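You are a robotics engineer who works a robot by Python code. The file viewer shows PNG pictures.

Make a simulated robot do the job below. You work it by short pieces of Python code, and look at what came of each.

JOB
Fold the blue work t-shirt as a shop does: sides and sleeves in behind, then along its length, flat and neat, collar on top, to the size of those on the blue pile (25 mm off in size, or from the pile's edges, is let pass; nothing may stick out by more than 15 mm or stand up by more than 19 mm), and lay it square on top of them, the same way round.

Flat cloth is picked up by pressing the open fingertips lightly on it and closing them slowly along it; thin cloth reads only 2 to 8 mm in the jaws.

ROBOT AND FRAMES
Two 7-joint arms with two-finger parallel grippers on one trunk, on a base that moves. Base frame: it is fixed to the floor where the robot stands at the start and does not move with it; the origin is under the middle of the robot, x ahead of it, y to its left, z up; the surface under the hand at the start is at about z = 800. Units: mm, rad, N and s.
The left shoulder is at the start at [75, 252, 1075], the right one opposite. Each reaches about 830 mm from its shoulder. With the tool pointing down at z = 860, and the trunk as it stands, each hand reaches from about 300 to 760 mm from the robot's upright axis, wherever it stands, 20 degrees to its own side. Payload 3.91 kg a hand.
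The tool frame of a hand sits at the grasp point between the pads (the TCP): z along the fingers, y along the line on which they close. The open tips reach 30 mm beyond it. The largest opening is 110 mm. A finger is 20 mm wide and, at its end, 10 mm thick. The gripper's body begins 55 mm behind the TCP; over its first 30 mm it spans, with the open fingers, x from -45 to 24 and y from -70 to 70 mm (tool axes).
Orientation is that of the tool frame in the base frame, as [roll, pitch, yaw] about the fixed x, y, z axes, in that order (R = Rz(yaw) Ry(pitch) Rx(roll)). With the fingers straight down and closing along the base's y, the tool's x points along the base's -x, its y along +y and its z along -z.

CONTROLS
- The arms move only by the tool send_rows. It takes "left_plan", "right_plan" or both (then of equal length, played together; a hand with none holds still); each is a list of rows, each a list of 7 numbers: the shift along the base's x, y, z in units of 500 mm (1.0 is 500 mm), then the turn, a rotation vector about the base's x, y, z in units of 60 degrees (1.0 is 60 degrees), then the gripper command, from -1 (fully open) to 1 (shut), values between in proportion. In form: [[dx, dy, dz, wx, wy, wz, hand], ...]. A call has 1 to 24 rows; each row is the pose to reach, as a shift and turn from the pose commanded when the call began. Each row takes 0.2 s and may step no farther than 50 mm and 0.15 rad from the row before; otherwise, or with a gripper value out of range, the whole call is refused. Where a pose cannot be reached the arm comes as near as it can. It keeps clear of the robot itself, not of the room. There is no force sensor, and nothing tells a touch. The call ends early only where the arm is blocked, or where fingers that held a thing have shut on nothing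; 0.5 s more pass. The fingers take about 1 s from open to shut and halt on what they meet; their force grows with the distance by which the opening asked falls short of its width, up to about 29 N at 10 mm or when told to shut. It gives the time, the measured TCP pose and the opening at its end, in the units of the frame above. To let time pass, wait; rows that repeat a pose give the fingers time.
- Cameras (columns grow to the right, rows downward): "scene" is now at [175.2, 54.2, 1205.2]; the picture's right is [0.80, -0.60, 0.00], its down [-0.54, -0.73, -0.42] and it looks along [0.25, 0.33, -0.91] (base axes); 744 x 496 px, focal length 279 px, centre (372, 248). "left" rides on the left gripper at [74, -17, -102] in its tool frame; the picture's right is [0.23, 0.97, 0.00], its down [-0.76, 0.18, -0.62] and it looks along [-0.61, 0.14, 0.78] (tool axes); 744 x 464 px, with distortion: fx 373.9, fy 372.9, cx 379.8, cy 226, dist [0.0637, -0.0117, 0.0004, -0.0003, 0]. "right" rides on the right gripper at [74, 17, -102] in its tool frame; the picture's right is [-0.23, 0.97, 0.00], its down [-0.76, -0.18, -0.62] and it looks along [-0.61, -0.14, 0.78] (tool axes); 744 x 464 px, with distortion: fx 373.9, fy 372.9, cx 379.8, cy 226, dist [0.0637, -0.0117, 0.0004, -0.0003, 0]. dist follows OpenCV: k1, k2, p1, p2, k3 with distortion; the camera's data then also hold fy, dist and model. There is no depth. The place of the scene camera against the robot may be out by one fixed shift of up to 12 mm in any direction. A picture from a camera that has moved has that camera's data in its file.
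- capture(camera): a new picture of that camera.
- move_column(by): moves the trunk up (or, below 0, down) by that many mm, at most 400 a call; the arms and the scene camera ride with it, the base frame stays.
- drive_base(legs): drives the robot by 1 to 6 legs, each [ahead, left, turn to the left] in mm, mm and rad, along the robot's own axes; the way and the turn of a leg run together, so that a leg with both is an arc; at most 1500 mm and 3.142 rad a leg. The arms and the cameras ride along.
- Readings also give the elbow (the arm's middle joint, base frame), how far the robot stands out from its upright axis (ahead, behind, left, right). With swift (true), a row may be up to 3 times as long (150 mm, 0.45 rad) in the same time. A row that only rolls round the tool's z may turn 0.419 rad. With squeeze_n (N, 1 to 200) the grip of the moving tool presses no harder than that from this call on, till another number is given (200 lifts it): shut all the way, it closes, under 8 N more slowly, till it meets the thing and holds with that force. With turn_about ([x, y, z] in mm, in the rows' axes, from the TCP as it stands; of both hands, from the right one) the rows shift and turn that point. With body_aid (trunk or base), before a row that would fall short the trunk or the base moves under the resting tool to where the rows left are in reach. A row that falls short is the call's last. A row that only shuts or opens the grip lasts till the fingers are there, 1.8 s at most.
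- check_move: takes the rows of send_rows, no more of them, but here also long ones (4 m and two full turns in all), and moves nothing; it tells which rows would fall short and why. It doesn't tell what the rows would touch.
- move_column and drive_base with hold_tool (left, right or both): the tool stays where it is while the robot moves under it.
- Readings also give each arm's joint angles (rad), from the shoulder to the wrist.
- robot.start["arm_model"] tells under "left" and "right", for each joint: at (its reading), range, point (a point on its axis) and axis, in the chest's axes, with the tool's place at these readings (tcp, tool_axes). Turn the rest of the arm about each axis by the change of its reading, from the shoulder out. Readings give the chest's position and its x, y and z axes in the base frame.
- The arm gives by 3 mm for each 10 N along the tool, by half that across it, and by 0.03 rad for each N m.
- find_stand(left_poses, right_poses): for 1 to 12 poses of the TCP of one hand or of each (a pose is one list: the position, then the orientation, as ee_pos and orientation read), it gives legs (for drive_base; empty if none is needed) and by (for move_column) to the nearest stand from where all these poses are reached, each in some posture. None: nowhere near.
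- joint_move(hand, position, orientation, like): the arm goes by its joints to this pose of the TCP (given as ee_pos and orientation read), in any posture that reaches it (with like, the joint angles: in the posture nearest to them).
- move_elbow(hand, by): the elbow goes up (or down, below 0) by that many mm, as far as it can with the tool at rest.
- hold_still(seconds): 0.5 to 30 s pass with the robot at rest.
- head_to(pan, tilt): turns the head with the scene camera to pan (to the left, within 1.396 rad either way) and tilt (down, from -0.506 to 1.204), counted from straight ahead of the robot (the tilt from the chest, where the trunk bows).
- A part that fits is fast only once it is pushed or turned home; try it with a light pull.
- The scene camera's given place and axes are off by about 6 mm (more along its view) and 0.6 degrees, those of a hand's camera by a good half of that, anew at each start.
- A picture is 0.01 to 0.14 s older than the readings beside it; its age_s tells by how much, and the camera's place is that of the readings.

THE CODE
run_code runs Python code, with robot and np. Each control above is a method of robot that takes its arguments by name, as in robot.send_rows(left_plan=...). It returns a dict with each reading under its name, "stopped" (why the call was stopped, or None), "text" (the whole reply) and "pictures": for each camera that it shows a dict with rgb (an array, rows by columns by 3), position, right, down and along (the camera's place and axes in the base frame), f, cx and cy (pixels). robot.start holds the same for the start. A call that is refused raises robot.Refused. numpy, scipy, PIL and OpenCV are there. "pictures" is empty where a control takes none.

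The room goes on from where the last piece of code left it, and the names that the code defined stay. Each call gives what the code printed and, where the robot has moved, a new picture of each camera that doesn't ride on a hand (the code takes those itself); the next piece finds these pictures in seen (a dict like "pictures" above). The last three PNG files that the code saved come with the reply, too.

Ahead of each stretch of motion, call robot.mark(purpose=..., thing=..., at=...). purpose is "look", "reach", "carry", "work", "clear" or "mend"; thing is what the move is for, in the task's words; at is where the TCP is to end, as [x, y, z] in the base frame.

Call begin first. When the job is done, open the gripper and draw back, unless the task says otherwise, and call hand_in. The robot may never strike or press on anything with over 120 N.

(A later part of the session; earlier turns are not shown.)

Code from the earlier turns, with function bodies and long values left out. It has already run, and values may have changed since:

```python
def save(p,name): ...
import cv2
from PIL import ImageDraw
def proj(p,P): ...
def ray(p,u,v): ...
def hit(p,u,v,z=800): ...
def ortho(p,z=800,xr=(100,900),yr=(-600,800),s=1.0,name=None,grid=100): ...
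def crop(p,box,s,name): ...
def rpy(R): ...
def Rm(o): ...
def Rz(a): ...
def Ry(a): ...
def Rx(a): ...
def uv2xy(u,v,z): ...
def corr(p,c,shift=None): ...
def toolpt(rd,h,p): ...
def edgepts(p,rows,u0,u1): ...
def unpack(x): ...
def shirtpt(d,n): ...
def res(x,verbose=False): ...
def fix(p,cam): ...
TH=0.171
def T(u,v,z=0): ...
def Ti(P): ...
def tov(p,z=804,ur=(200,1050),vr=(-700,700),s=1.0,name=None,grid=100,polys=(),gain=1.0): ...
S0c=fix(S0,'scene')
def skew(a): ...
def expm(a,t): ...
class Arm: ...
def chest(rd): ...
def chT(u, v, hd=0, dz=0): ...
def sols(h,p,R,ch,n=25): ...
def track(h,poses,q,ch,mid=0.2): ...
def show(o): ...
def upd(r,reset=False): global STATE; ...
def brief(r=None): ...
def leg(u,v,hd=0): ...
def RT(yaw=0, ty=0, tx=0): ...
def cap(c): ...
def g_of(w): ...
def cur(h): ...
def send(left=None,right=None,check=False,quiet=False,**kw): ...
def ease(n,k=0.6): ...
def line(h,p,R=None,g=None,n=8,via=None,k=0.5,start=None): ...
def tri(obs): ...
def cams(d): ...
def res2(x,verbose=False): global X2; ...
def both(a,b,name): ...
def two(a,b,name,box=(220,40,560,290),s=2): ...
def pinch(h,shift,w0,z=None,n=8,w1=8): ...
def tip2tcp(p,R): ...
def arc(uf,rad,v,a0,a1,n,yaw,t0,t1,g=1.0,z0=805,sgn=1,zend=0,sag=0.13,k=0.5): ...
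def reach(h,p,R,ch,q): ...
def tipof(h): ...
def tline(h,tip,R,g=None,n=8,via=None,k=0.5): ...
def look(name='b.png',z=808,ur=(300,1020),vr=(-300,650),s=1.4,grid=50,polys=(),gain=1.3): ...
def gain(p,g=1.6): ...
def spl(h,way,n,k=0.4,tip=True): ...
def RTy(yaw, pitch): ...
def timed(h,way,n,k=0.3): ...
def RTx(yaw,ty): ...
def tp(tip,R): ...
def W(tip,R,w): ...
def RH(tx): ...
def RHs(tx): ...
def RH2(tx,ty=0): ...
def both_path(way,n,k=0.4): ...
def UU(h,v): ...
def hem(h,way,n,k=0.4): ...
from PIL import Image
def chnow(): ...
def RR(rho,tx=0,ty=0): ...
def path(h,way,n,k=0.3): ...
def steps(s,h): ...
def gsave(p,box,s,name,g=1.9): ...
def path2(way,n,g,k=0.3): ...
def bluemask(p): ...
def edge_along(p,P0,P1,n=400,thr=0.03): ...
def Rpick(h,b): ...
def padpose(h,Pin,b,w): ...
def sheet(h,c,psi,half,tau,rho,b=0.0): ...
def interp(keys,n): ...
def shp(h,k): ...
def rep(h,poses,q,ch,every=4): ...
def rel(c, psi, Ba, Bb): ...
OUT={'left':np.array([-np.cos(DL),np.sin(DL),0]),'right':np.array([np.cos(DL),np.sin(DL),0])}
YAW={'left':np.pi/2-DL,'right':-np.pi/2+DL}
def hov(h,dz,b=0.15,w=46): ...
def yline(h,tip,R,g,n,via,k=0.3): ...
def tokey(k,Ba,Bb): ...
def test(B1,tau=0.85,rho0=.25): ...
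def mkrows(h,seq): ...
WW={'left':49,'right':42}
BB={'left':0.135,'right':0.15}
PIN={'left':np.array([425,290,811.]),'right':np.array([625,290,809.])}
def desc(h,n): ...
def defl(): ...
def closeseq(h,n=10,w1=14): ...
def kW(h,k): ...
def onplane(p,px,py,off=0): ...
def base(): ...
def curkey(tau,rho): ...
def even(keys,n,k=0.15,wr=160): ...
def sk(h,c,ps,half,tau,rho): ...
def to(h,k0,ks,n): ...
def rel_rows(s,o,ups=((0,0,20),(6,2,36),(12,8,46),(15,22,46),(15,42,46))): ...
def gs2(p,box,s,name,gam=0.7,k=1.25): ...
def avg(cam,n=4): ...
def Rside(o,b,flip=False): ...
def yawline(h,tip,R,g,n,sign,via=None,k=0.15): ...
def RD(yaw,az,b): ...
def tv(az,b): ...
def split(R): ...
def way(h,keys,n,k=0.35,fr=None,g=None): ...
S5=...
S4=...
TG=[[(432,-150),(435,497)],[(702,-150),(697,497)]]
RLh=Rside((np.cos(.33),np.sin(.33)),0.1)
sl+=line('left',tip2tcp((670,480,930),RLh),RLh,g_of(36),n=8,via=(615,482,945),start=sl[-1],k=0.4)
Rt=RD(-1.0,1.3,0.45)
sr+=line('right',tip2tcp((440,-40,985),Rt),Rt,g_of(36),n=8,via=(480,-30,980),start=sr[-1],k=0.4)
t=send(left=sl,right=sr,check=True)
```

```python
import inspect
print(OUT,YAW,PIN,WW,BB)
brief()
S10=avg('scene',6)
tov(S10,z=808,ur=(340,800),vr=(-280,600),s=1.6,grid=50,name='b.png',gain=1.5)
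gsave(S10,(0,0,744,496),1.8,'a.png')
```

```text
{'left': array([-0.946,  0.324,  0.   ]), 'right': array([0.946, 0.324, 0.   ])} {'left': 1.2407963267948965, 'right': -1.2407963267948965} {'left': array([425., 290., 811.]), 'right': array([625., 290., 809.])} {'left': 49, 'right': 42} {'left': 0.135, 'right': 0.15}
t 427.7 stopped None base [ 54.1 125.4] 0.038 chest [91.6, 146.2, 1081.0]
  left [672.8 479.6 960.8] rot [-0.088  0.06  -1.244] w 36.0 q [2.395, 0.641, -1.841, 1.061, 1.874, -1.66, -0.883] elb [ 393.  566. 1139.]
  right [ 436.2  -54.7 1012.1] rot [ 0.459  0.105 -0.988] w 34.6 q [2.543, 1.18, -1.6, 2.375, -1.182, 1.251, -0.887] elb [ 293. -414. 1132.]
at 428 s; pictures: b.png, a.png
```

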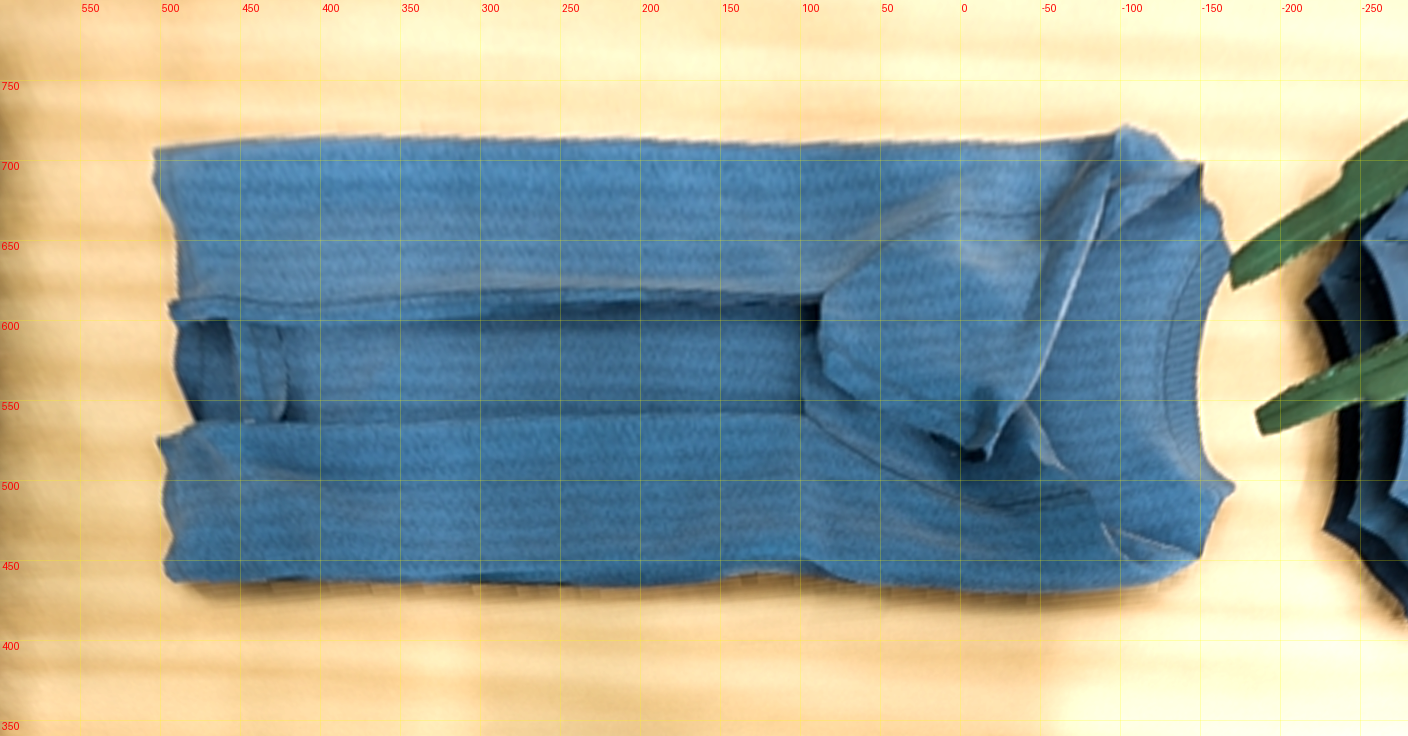

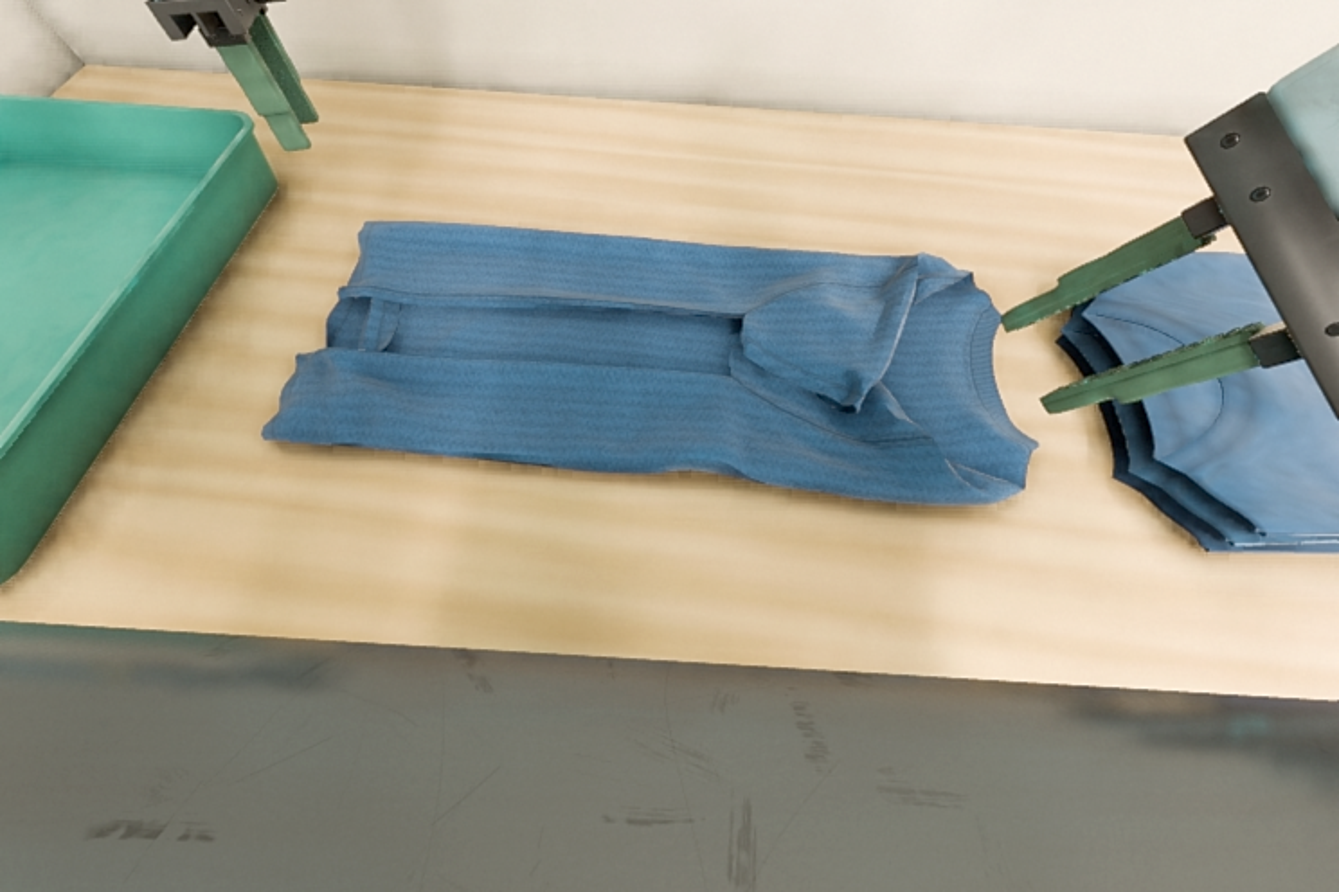

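```python
PL10=avg('left',4); PR10=avg('right',4)
gsave(PL10,(0,0,744,464),1.8,'a.png'); gsave(PR10,(0,0,744,464),1.8,'b.png')
gs2(S10,(380,110,600,300),6,'c.png')
for p in (S10,PL10,PR10): print(Ti(p['position']).round(0))
```

```text
[ 269.  134. 1191.]
[ 638.  541. 1061.]
[ 400.  -31. 1128.]
at 428 s; pictures: a.png, b.png, c.png
```

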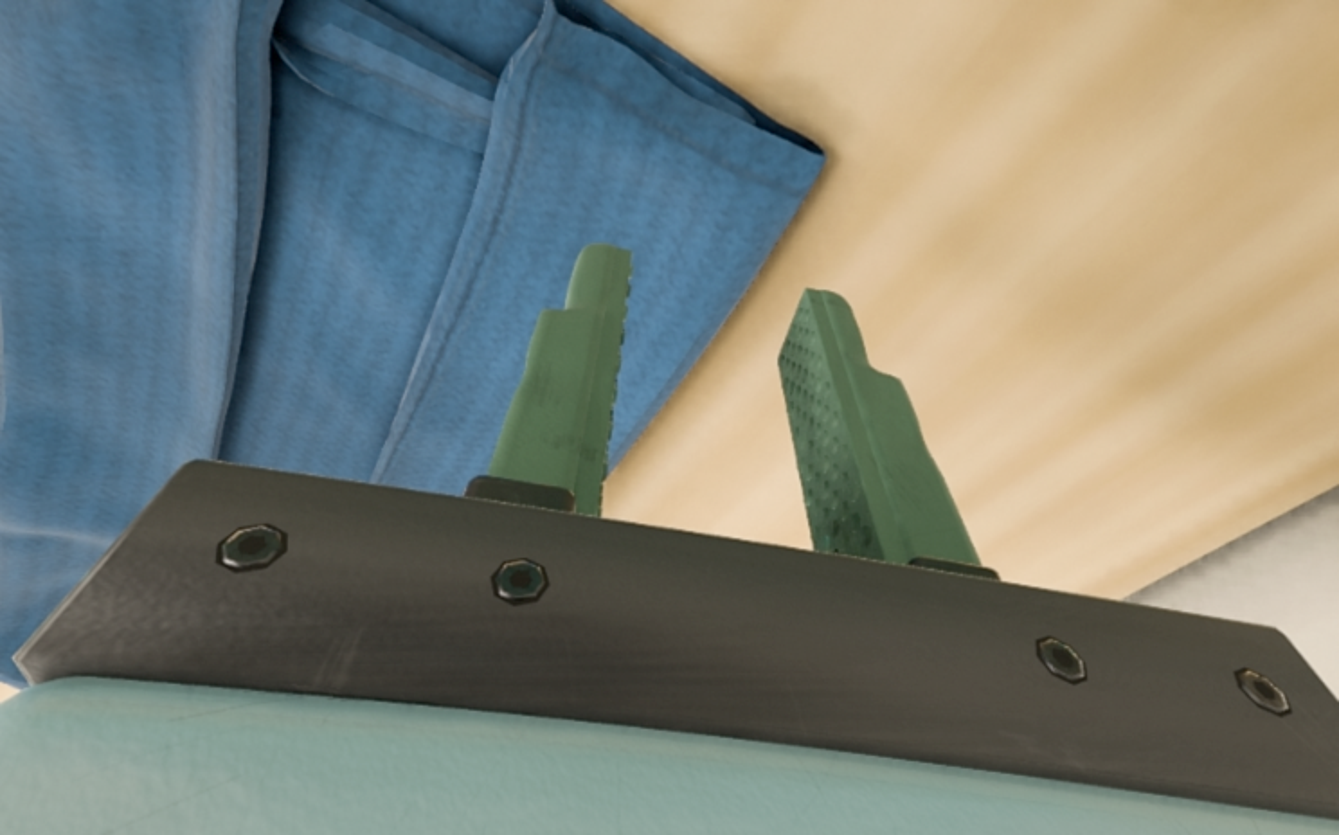

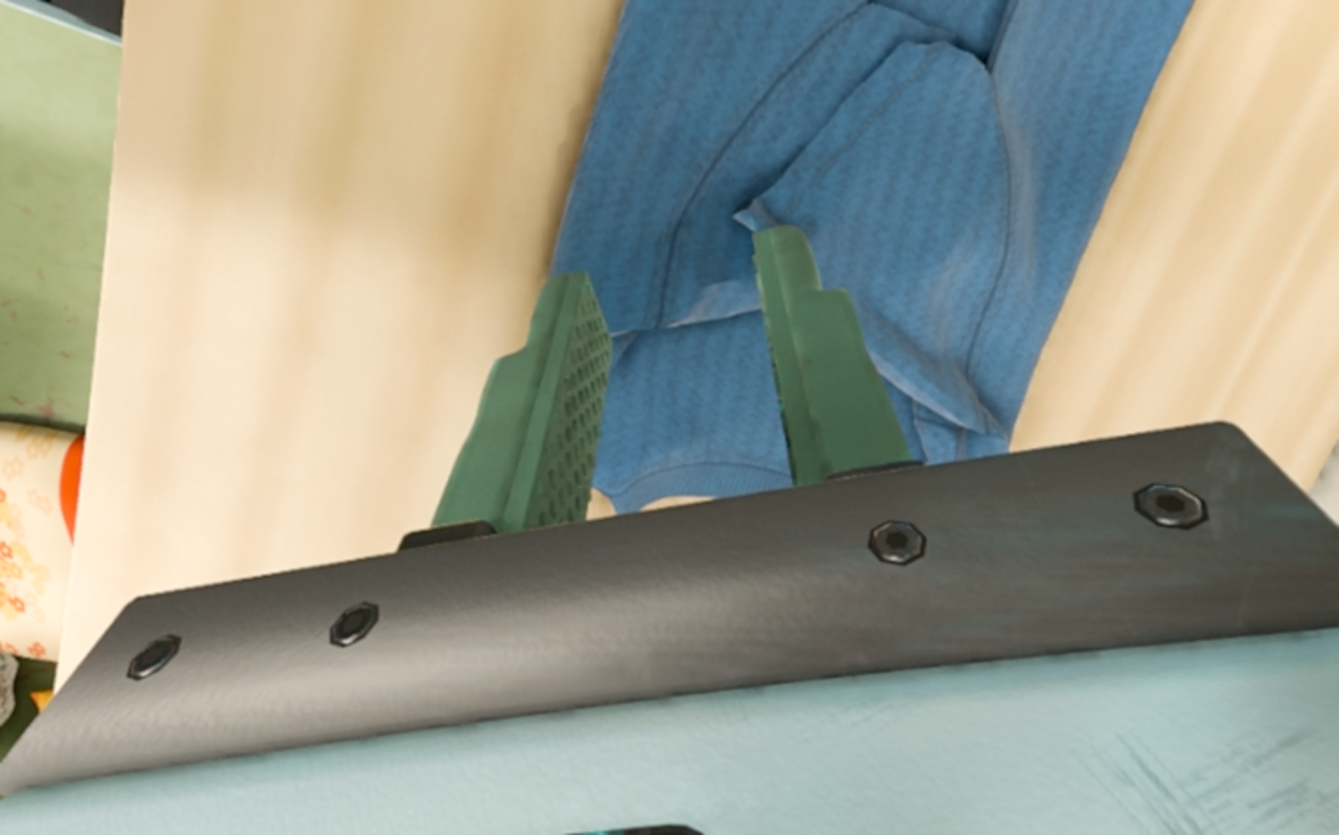

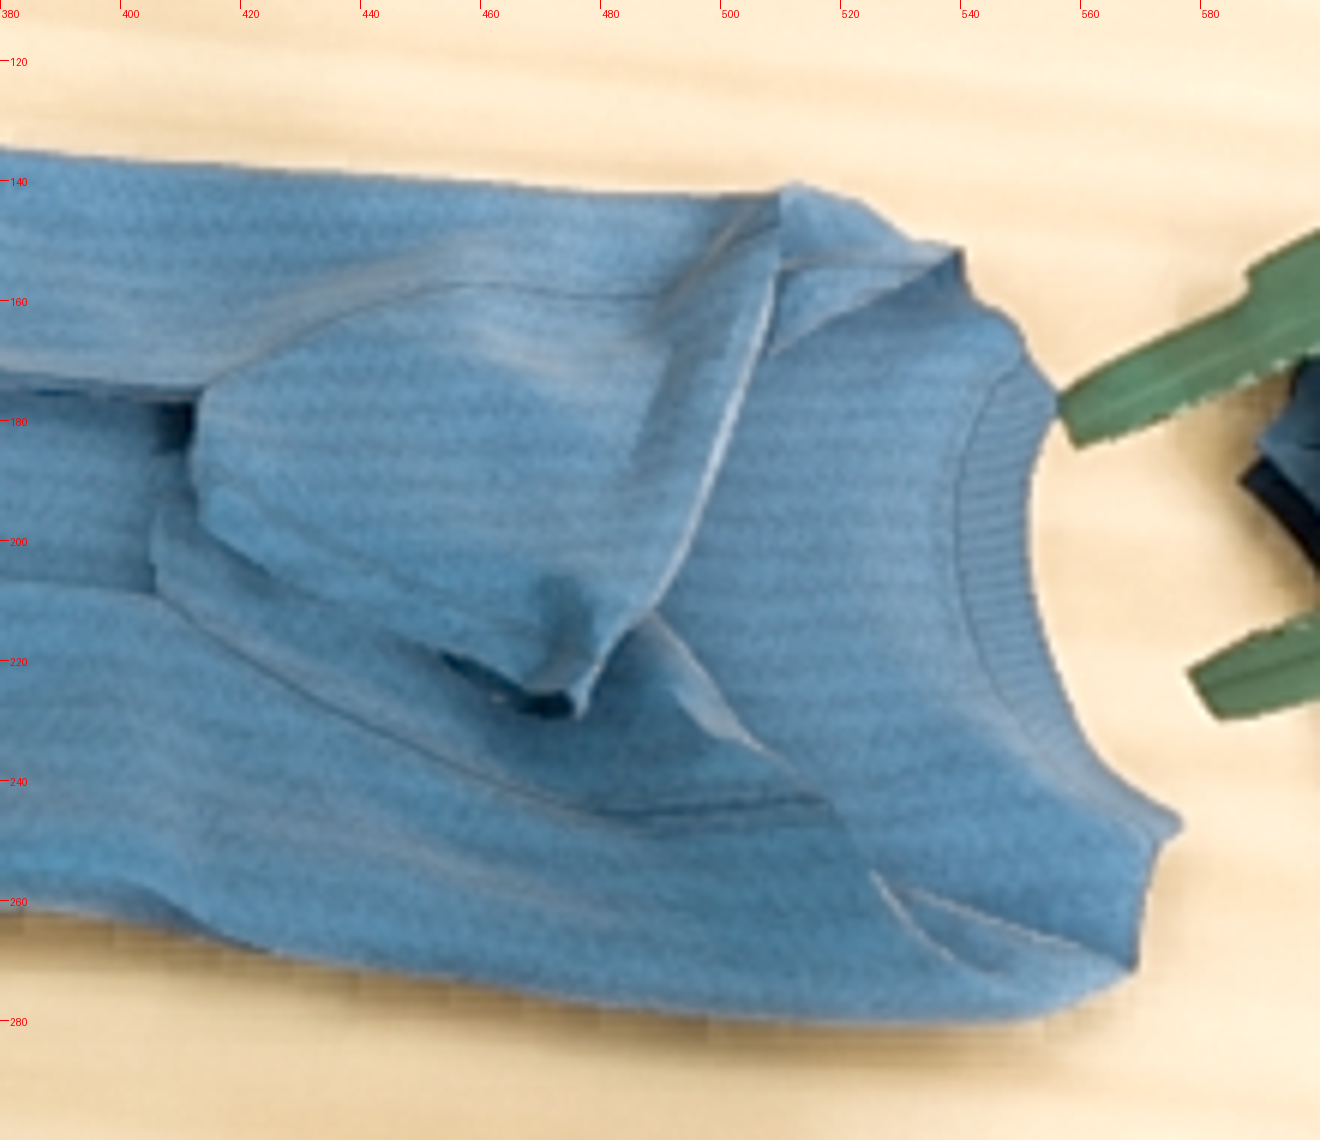

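```python
gs2(PR10,(300,0,640,290),4,'a.png')
for nm,a,b in [('cuff top',(476.5,229),(407.5,120)),('armpit far',(413,175),(549.5,39)),('shoulder seam',(509,155),(549,239)),('near armpit',(406,209),(483,1)),('near seam top',(518,243),(366,182)),('far seam mid',(489,159),(538,207))]:
    print(nm,tri([(S10,*a),(PR10,*b)]))
# plane sweep
def sweep(pa,pb,ur,vr,zs,s=1.0,win=15):
    best=None; C=[]
    for z in zs:
        A=tov(pa,z=z,ur=ur,vr=vr,s=s).astype(np.float32).mean(2); B=tov(pb,z=z,ur=ur,vr=vr,s=s).astype(np.float32).mean(2)
        A=cv2.GaussianBlur(A,(0,0),1.2)-cv2.GaussianBlur(A,(0,0),6); B=cv2.GaussianBlur(B,(0,0),1.2)-cv2.GaussianBlur(B,(0,0),6)
        f=lambda x:cv2.GaussianBlur(x,(0,0),win/2)
        C.append(f(A*B)/np.sqrt(f(A*A)*f(B*B)+1e-6))
    C=np.array(C); return np.array(zs)[C.argmax(0)],C.max(0)
Z,Cc=sweep(S10,PR10,(420,730),(-170,120),np.arange(795,880,2.))
import matplotlib; matplotlib.use('Agg'); import matplotlib.pyplot as plt
fig,ax=plt.subplots(1,2,figsize=(14,7)); ax[0].imshow(tov(S10,z=830,ur=(420,730),vr=(-170,120)),extent=(120,-170,420,730))
m=ax[1].imshow(np.where(Cc>0.45,Z,np.nan),extent=(120,-170,420,730),cmap='jet'); plt.colorbar(m); plt.savefig('b.png',dpi=90); plt.close()
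```

```text
cuff top (array([500. , -10. , 827.7]), [array([0. , 0.1]), array([ 0.2, -0.1])])
armpit far (array([605.2,  87.7, 818.2]), [array([0. , 0.2]), array([ 0.4, -0.1])])
shoulder seam (array([665.4, -78.7, 831.1]), [array([-0.3, -3.7]), array([-7.2, -0.7])])
near armpit (array([539.6,  96.6, 809.3]), [array([-0., -0.]), array([ 0., -0.])])
near seam top (array([478.6, -66.6, 833.2]), [array([-0.1, -0.1]), array([-0.1,  0.1])])
far seam mid (array([664.5, -51.6, 810.9]), [array([-0. , -0.1]), array([-0.1, -0. ])])
Traceback (most recent call last):
  File "code155", line 14, in <module>
    import matplotlib; matplotlib.use('Agg'); import matplotlib.pyplot as plt
    ^^^^^^^^^^^^^^^^^
ModuleNotFoundError: No module named 'matplotlib'
at 428 s; pictures: a.png
```

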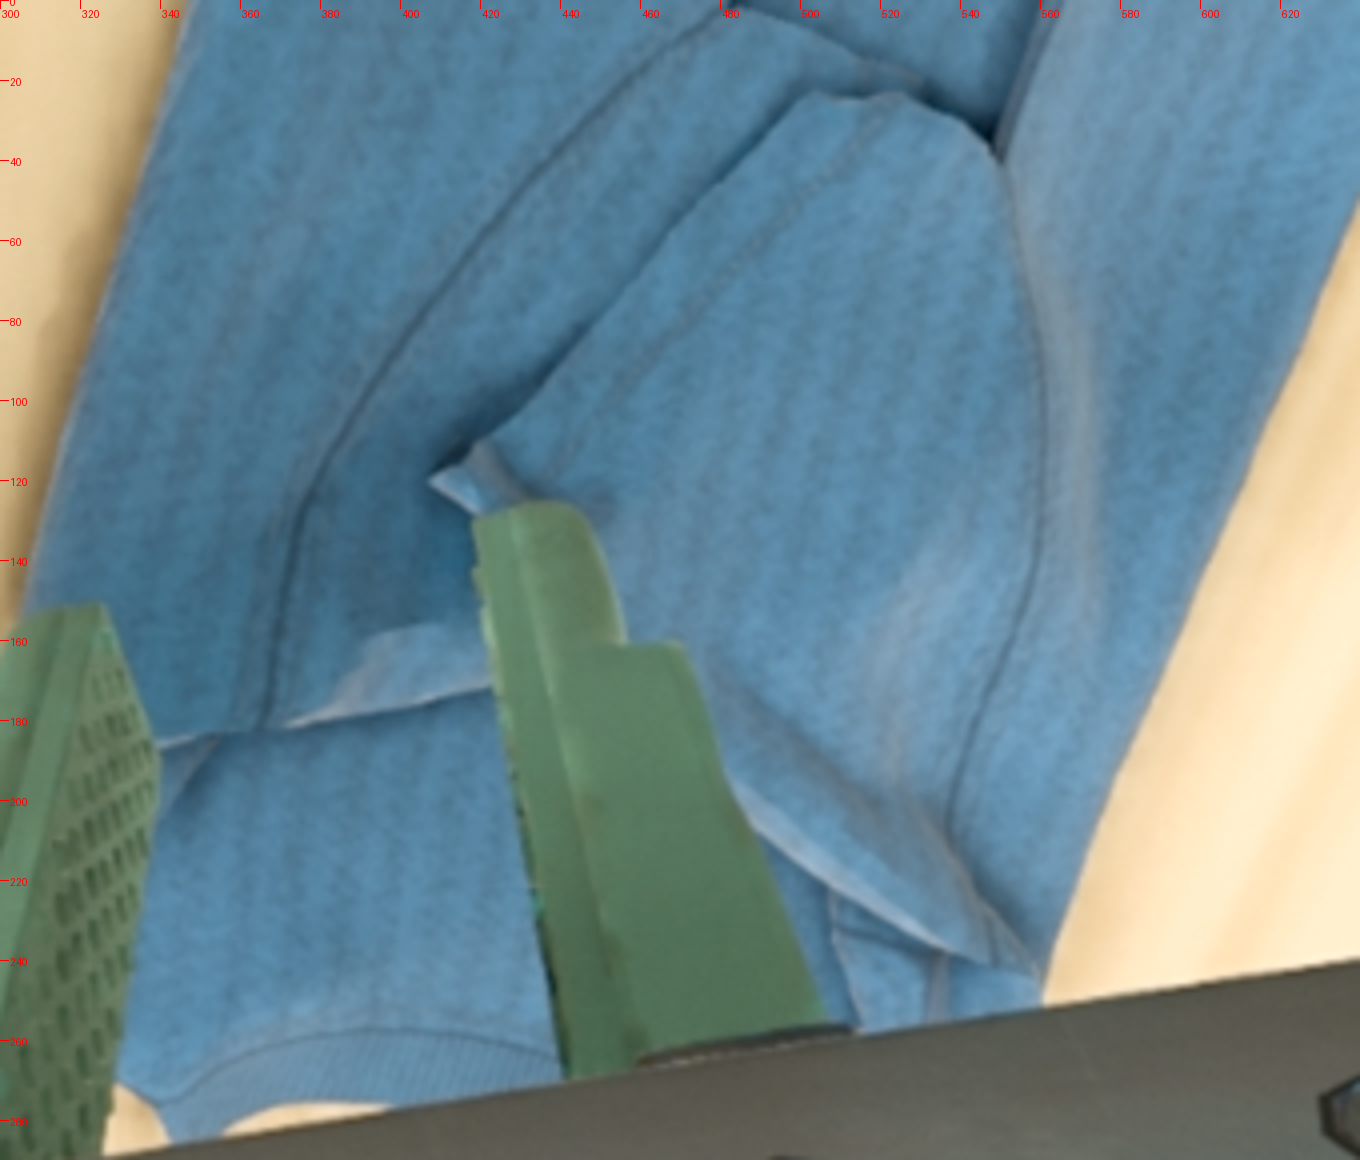

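```python
def hmap(pa,pb,ur,vr,zs,name,thr=0.45,win=15,s=2,zr=None,zv=None):
    Z,Cc=sweep(pa,pb,ur,vr,zs,win=win); zr=zr or (zs[0],zs[-1])
    col=cv2.applyColorMap(np.clip((Z-zr[0])/(zr[1]-zr[0])*255,0,255).astype(np.uint8),cv2.COLORMAP_JET)[...,::-1].copy(); col[Cc<thr]=40
    A=np.clip(tov(pa,z=zv or np.median(Z[Cc>thr]),ur=ur,vr=vr)*1.5,0,255).astype(np.uint8)
    I=Image.fromarray(np.hstack([A,col])); I=I.resize((I.width*s,I.height*s),Image.BICUBIC); D=ImageDraw.Draw(I)
    for u in range(int(ur[0])+10,int(ur[1]),20):
        for v in range(int(vr[0])+10,int(vr[1]),20):
            i,j=int(ur[1]-u),int(vr[1]-v)
            if i<Z.shape[0] and j<Z.shape[1] and Cc[i,j]>thr: D.text(((j+Z.shape[1])*s-8,i*s-5),'%d'%Z[i,j],fill=(255,255,255))
    for u in range(int(np.ceil(ur[0]/50))*50,int(ur[1]),50): D.text((2,(ur[1]-u)*s-5),str(u),fill=(255,0,0))
    for v in range(int(np.ceil(vr[0]/50))*50,int(vr[1]),50): D.text(((vr[1]-v)*s-8,2),str(v),fill=(255,0,0))
    I.save(name); return Z,Cc
Z,Cc=hmap(S10,PR10,(420,730),(-170,120),np.arange(795,860,1.),'a.png',thr=0.4)
```

```text
at 428 s; pictures: a.png
```

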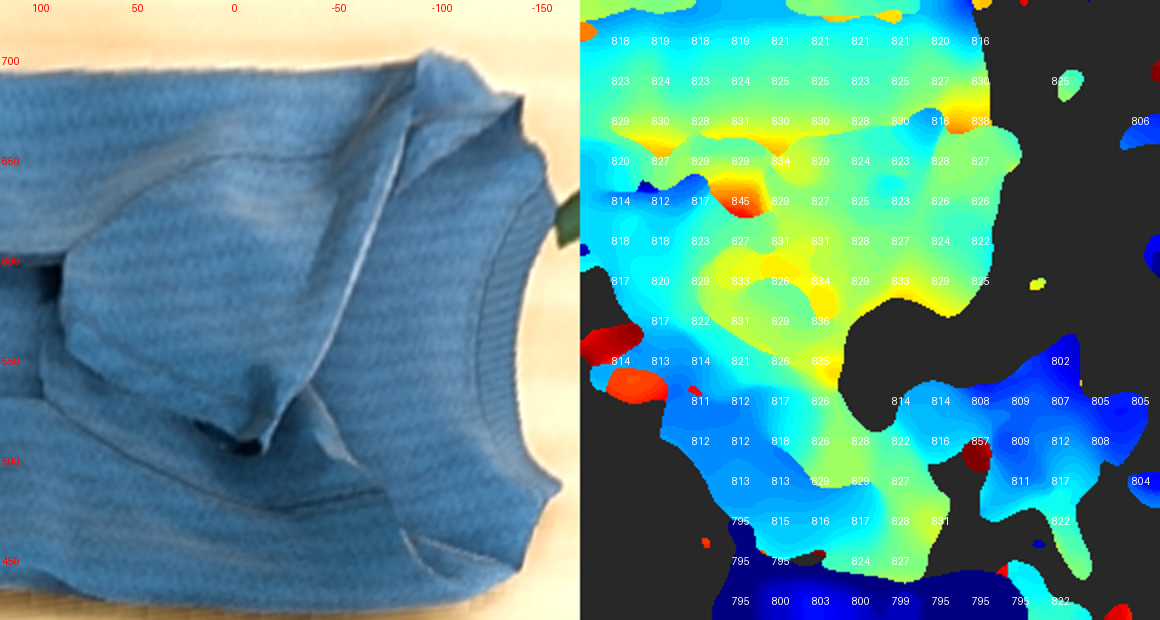

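```python
pics={k:v for k,v in globals().items() if isinstance(v,dict) and 'rgb' in v and 'position' in v}
for k,v in pics.items(): print(k,v['rgb'].shape[:2],Ti(v['position']).round(0),(Rz(-TH)@np.array(v['along'])).round(2))
```

```text
p (464, 744) [ 400.  -31. 1128.] [ 0.32 -0.22 -0.92]
S0 (496, 744) [ 269.  151. 1188.] [ 0.43  0.02 -0.9 ]
L0 (464, 744) [ 386.  347. 1203.] [ 0.63  0.04 -0.78]
R0 (464, 744) [ 428.    7. 1150.] [ 0.57 -0.25 -0.78]
Sa (496, 744) [ 182.   24. 1205.] [ 0.3   0.29 -0.91]
S0c (496, 744) [ 219.  -29. 1204.] [ 0.54 -0.02 -0.84]
S1 (496, 744) [ 297.  234. 1248.] [ 0.81  0.33 -0.48]
S1c (496, 744) [ 225.  -64. 1204.] [ 0.52  0.15 -0.84]
L1 (464, 744) [ 326.  325. 1203.] [ 0.61  0.15 -0.78]
R1 (464, 744) [ 427.   -3. 1150.] [ 0.6  -0.15 -0.78]
L2 (464, 744) [ 271.  454. 1041.] [ 0.14 -0.61 -0.78]
L2c (464, 744) [ 267.  450. 1038.] [ 0.13 -0.61 -0.78]
R2 (464, 744) [ 437.  -10. 1103.] [-0.14 -0.61 -0.78]
R2c (464, 744) [ 437.  -13. 1101.] [-0.14 -0.61 -0.78]
L3 (464, 744) [280. 456. 944.] [ 0.14 -0.61 -0.78]
R3 (464, 744) [417. -49. 944.] [-0.14 -0.61 -0.78]
R3c (464, 744) [417. -51. 942.] [-0.14 -0.61 -0.78]
L3c (464, 744) [276. 451. 941.] [ 0.13 -0.6  -0.79]
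L4 (464, 744) [280. 455. 937.] [ 0.15 -0.6  -0.78]
R4 (464, 744) [419. -50. 936.] [-0.14 -0.6  -0.78]
L5 (464, 744) [298. 456. 936.] [ 0.15 -0.61 -0.78]
R5 (464, 744) [439. -49. 936.] [-0.14 -0.6  -0.78]
L6 (464, 744) [ 492.  456. 1091.] [-0.05 -0.61 -0.79]
R6 (464, 744) [539. -49. 977.] [-0.4  -0.61 -0.69]
L6c (464, 744) [ 487.  452. 1089.] [-0.06 -0.61 -0.79]
R6c (464, 744) [538. -51. 975.] [-0.4  -0.61 -0.68]
L7 (464, 744) [ 571.  455. 1059.] [-0.11 -0.61 -0.79]
R7 (464, 744) [580. -50. 960.] [-0.5  -0.61 -0.61]
L8 (464, 744) [ 745.  455. 1017.] [-0.17 -0.61 -0.78]
R8 (464, 744) [ 678.  -50. 1006.] [-0.43 -0.61 -0.67]
Sx (496, 744) [ 269.  151. 1190.] [ 0.43  0.02 -0.9 ]
L8c (464, 744) [ 739.  451. 1016.] [-0.17 -0.61 -0.78]
R8c (464, 744) [ 678.  -51. 1004.] [-0.43 -0.61 -0.67]
L9 (464, 744) [485. 363. 976.] [ 0.75  0.14 -0.64]
R9 (464, 744) [550. -47. 982.] [-0.14 -0.61 -0.78]
L9c (464, 744) [488. 359. 974.] [ 0.75  0.13 -0.65]
R9c (464, 744) [550. -48. 980.] [-0.14 -0.61 -0.78]
La (464, 744) [614. 298. 962.] [ 0.11 -0.99 -0.06]
Ra (464, 744) [ 452.  267. 1020.] [-0.25 -0.85 -0.47]
Rac (464, 744) [ 405. -111.  991.] [-0.1  -0.24 -0.97]
Lac (464, 744) [ 622. -116.  989.] [ 0.08 -0.23 -0.97]
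La2 (464, 744) [647. 212. 964.] [-0.03  0.2  -0.98]
pl (464, 744) [560. 552. 954.] [ 0.37 -0.61 -0.71]
pr (464, 744) [441.   3. 975.] [ 0.6  -0.19 -0.77]
Rb (464, 744) [726. -68. 938.] [-0.18 -0.6  -0.78]
Lb (464, 744) [485. 365. 974.] [ 0.39  0.14 -0.91]
PL (464, 744) [379. 229. 993.] [ 0.18  0.58 -0.8 ]
PR (464, 744) [ 470. -557. 1333.] [-0.21 -0.2  -0.96]
PL0 (464, 744) [ 524.  464. 1129.] [ 0.12 -0.61 -0.78]
PR0 (464, 744) [ 407.   -7. 1096.] [ 0.54 -0.03 -0.84]
S2 (496, 744) [ 273.  188. 1195.] [ 0.47  0.16 -0.87]
PL2 (464, 744) [ 657.  501. 1103.] [-0.45 -0.5  -0.74]
PL3 (464, 744) [ 368.  424. 1014.] [ 0.42  0.45 -0.79]
PR3 (464, 744) [411. 176. 994.] [ 0.73  0.3  -0.62]
PR4 (464, 744) [605.  84. 974.] [ 0.04 -0.73 -0.68]
PL4 (464, 744) [ 310.  160. 1141.] [ 0.97 -0.2  -0.16]
S4 (496, 744) [ 268.  134. 1193.] [ 0.45  0.03 -0.89]
PL5 (464, 744) [ 351.  358. 1132.] [ 0.71 -0.28 -0.64]
PR5 (464, 744) [ 514. -231. 1126.] [ 0.73  0.17 -0.66]
S5 (496, 744) [ 249. -132. 1195.] [ 0.41  0.28 -0.87]
S00 (496, 744) [ 188.   22. 1194.] [ 0.31  0.28 -0.91]
PL6 (464, 744) [513. 466. 999.] [-0.14 -0.59 -0.8 ]
PR6 (464, 744) [465. 175. 996.] [ 0.01 -0.71 -0.7 ]
S6 (496, 744) [ 269.  134. 1191.] [ 0.45  0.03 -0.89]
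PL7 (464, 744) [ 561.  324. 1008.] [ 0.64  0.19 -0.74]
PR7 (464, 744) [ 504.  112. 1006.] [ 0.68 -0.14 -0.72]
S7 (496, 744) [ 269.  134. 1192.] [ 0.45  0.03 -0.89]
PR8 (464, 744) [628. 156. 948.] [-0.22 -0.67 -0.71]
PL9 (464, 744) [ 638.  541. 1061.] [ 0.25 -0.56 -0.79]
PR9 (464, 744) [ 400.  -31. 1128.] [ 0.32 -0.22 -0.92]
S9 (496, 744) [ 269.  134. 1191.] [ 0.45  0.03 -0.89]
S10 (496, 744) [ 269.  134. 1191.] [ 0.45  0.03 -0.89]
PL10 (464, 744) [ 638.  541. 1061.] [ 0.25 -0.56 -0.79]
PR10 (464, 744) [ 400.  -31. 1128.] [ 0.32 -0.22 -0.92]
at 428 s; pictures: none, as the robot has not moved
```

```python
tov(S0c,z=805,ur=(250,1000),vr=(-680,620),s=1.1,grid=50,name='a.png',gain=1.3)
tov(S0c,z=846,ur=(350,800),vr=(-680,-150),s=2.4,grid=50,name='b.png',gain=1.3)
tov(S5,z=846,ur=(350,800),vr=(-680,-150),s=2.4,grid=50,name='c.png',gain=1.3)
```

```text
at 428 s; pictures: a.png, b.png, c.png
```

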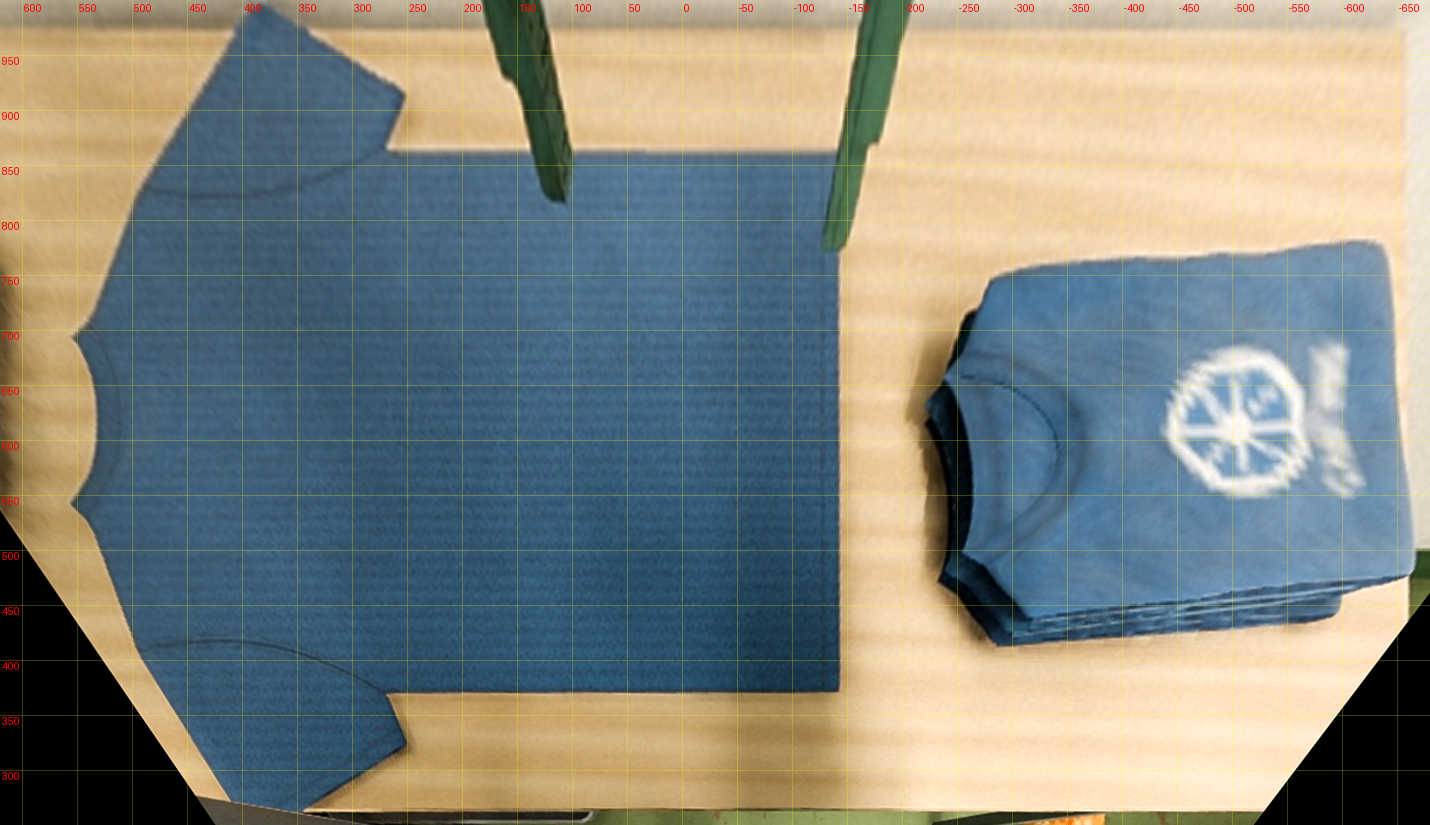

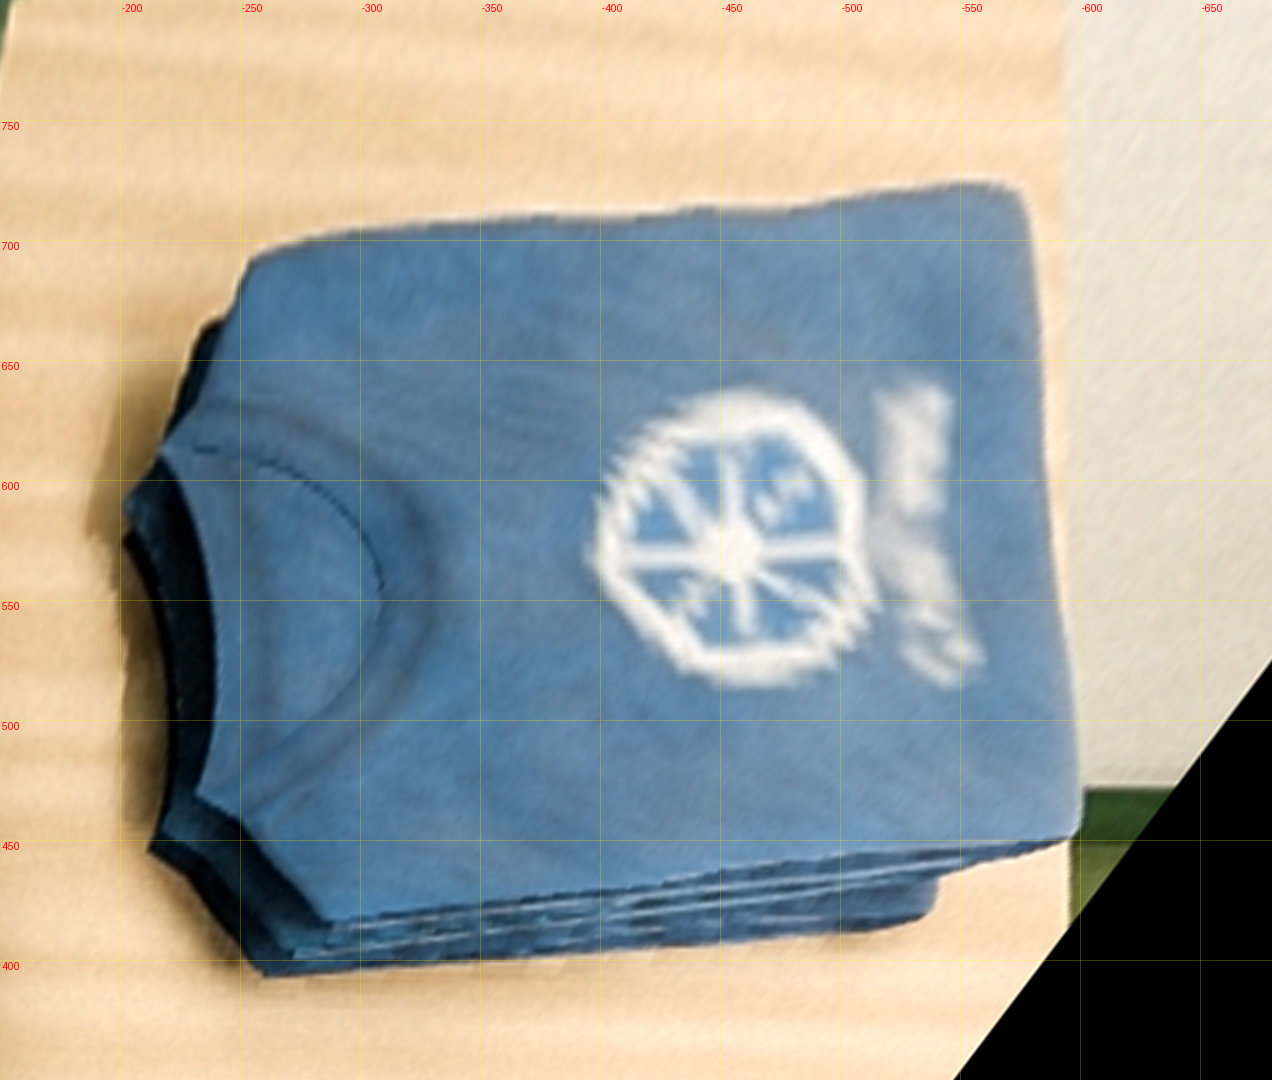

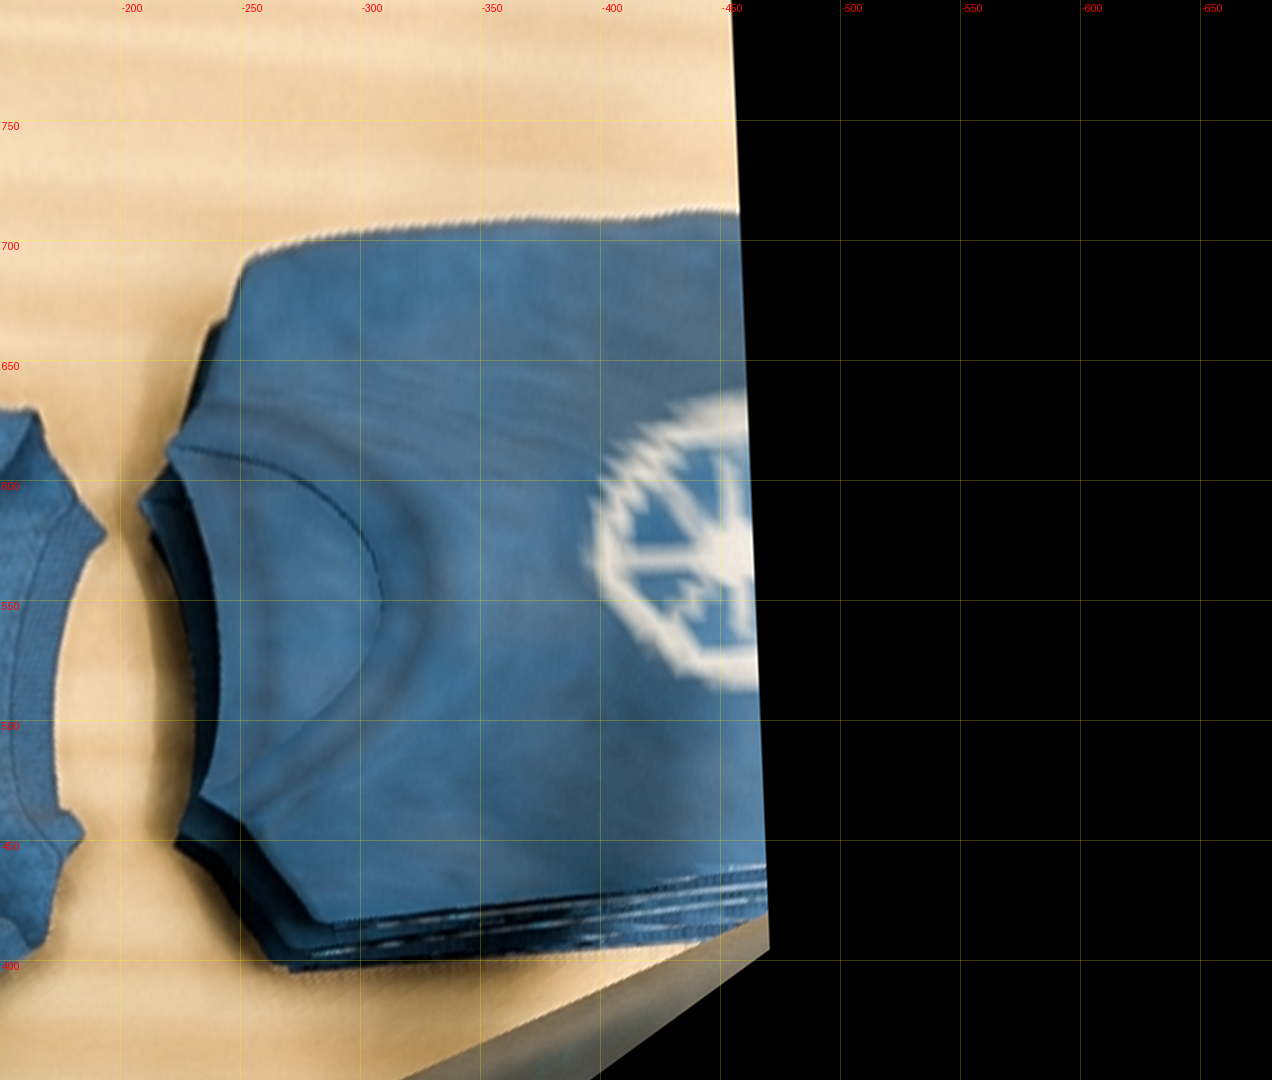

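```python
A=tov(S0c,z=802,ur=(230,1020),vr=(-420,760),s=1.1,name='a.png',grid=50,gain=1.1)
B=tov(S10,z=802,ur=(230,1020),vr=(-420,760),s=1.1,name='b.png',grid=50,gain=1.1)
tov(PL10,z=808,ur=(400,760),vr=(100,560),s=2.5,name='c.png',grid=50,gain=1.6)
```

```text
at 428 s; pictures: a.png, b.png, c.png
```

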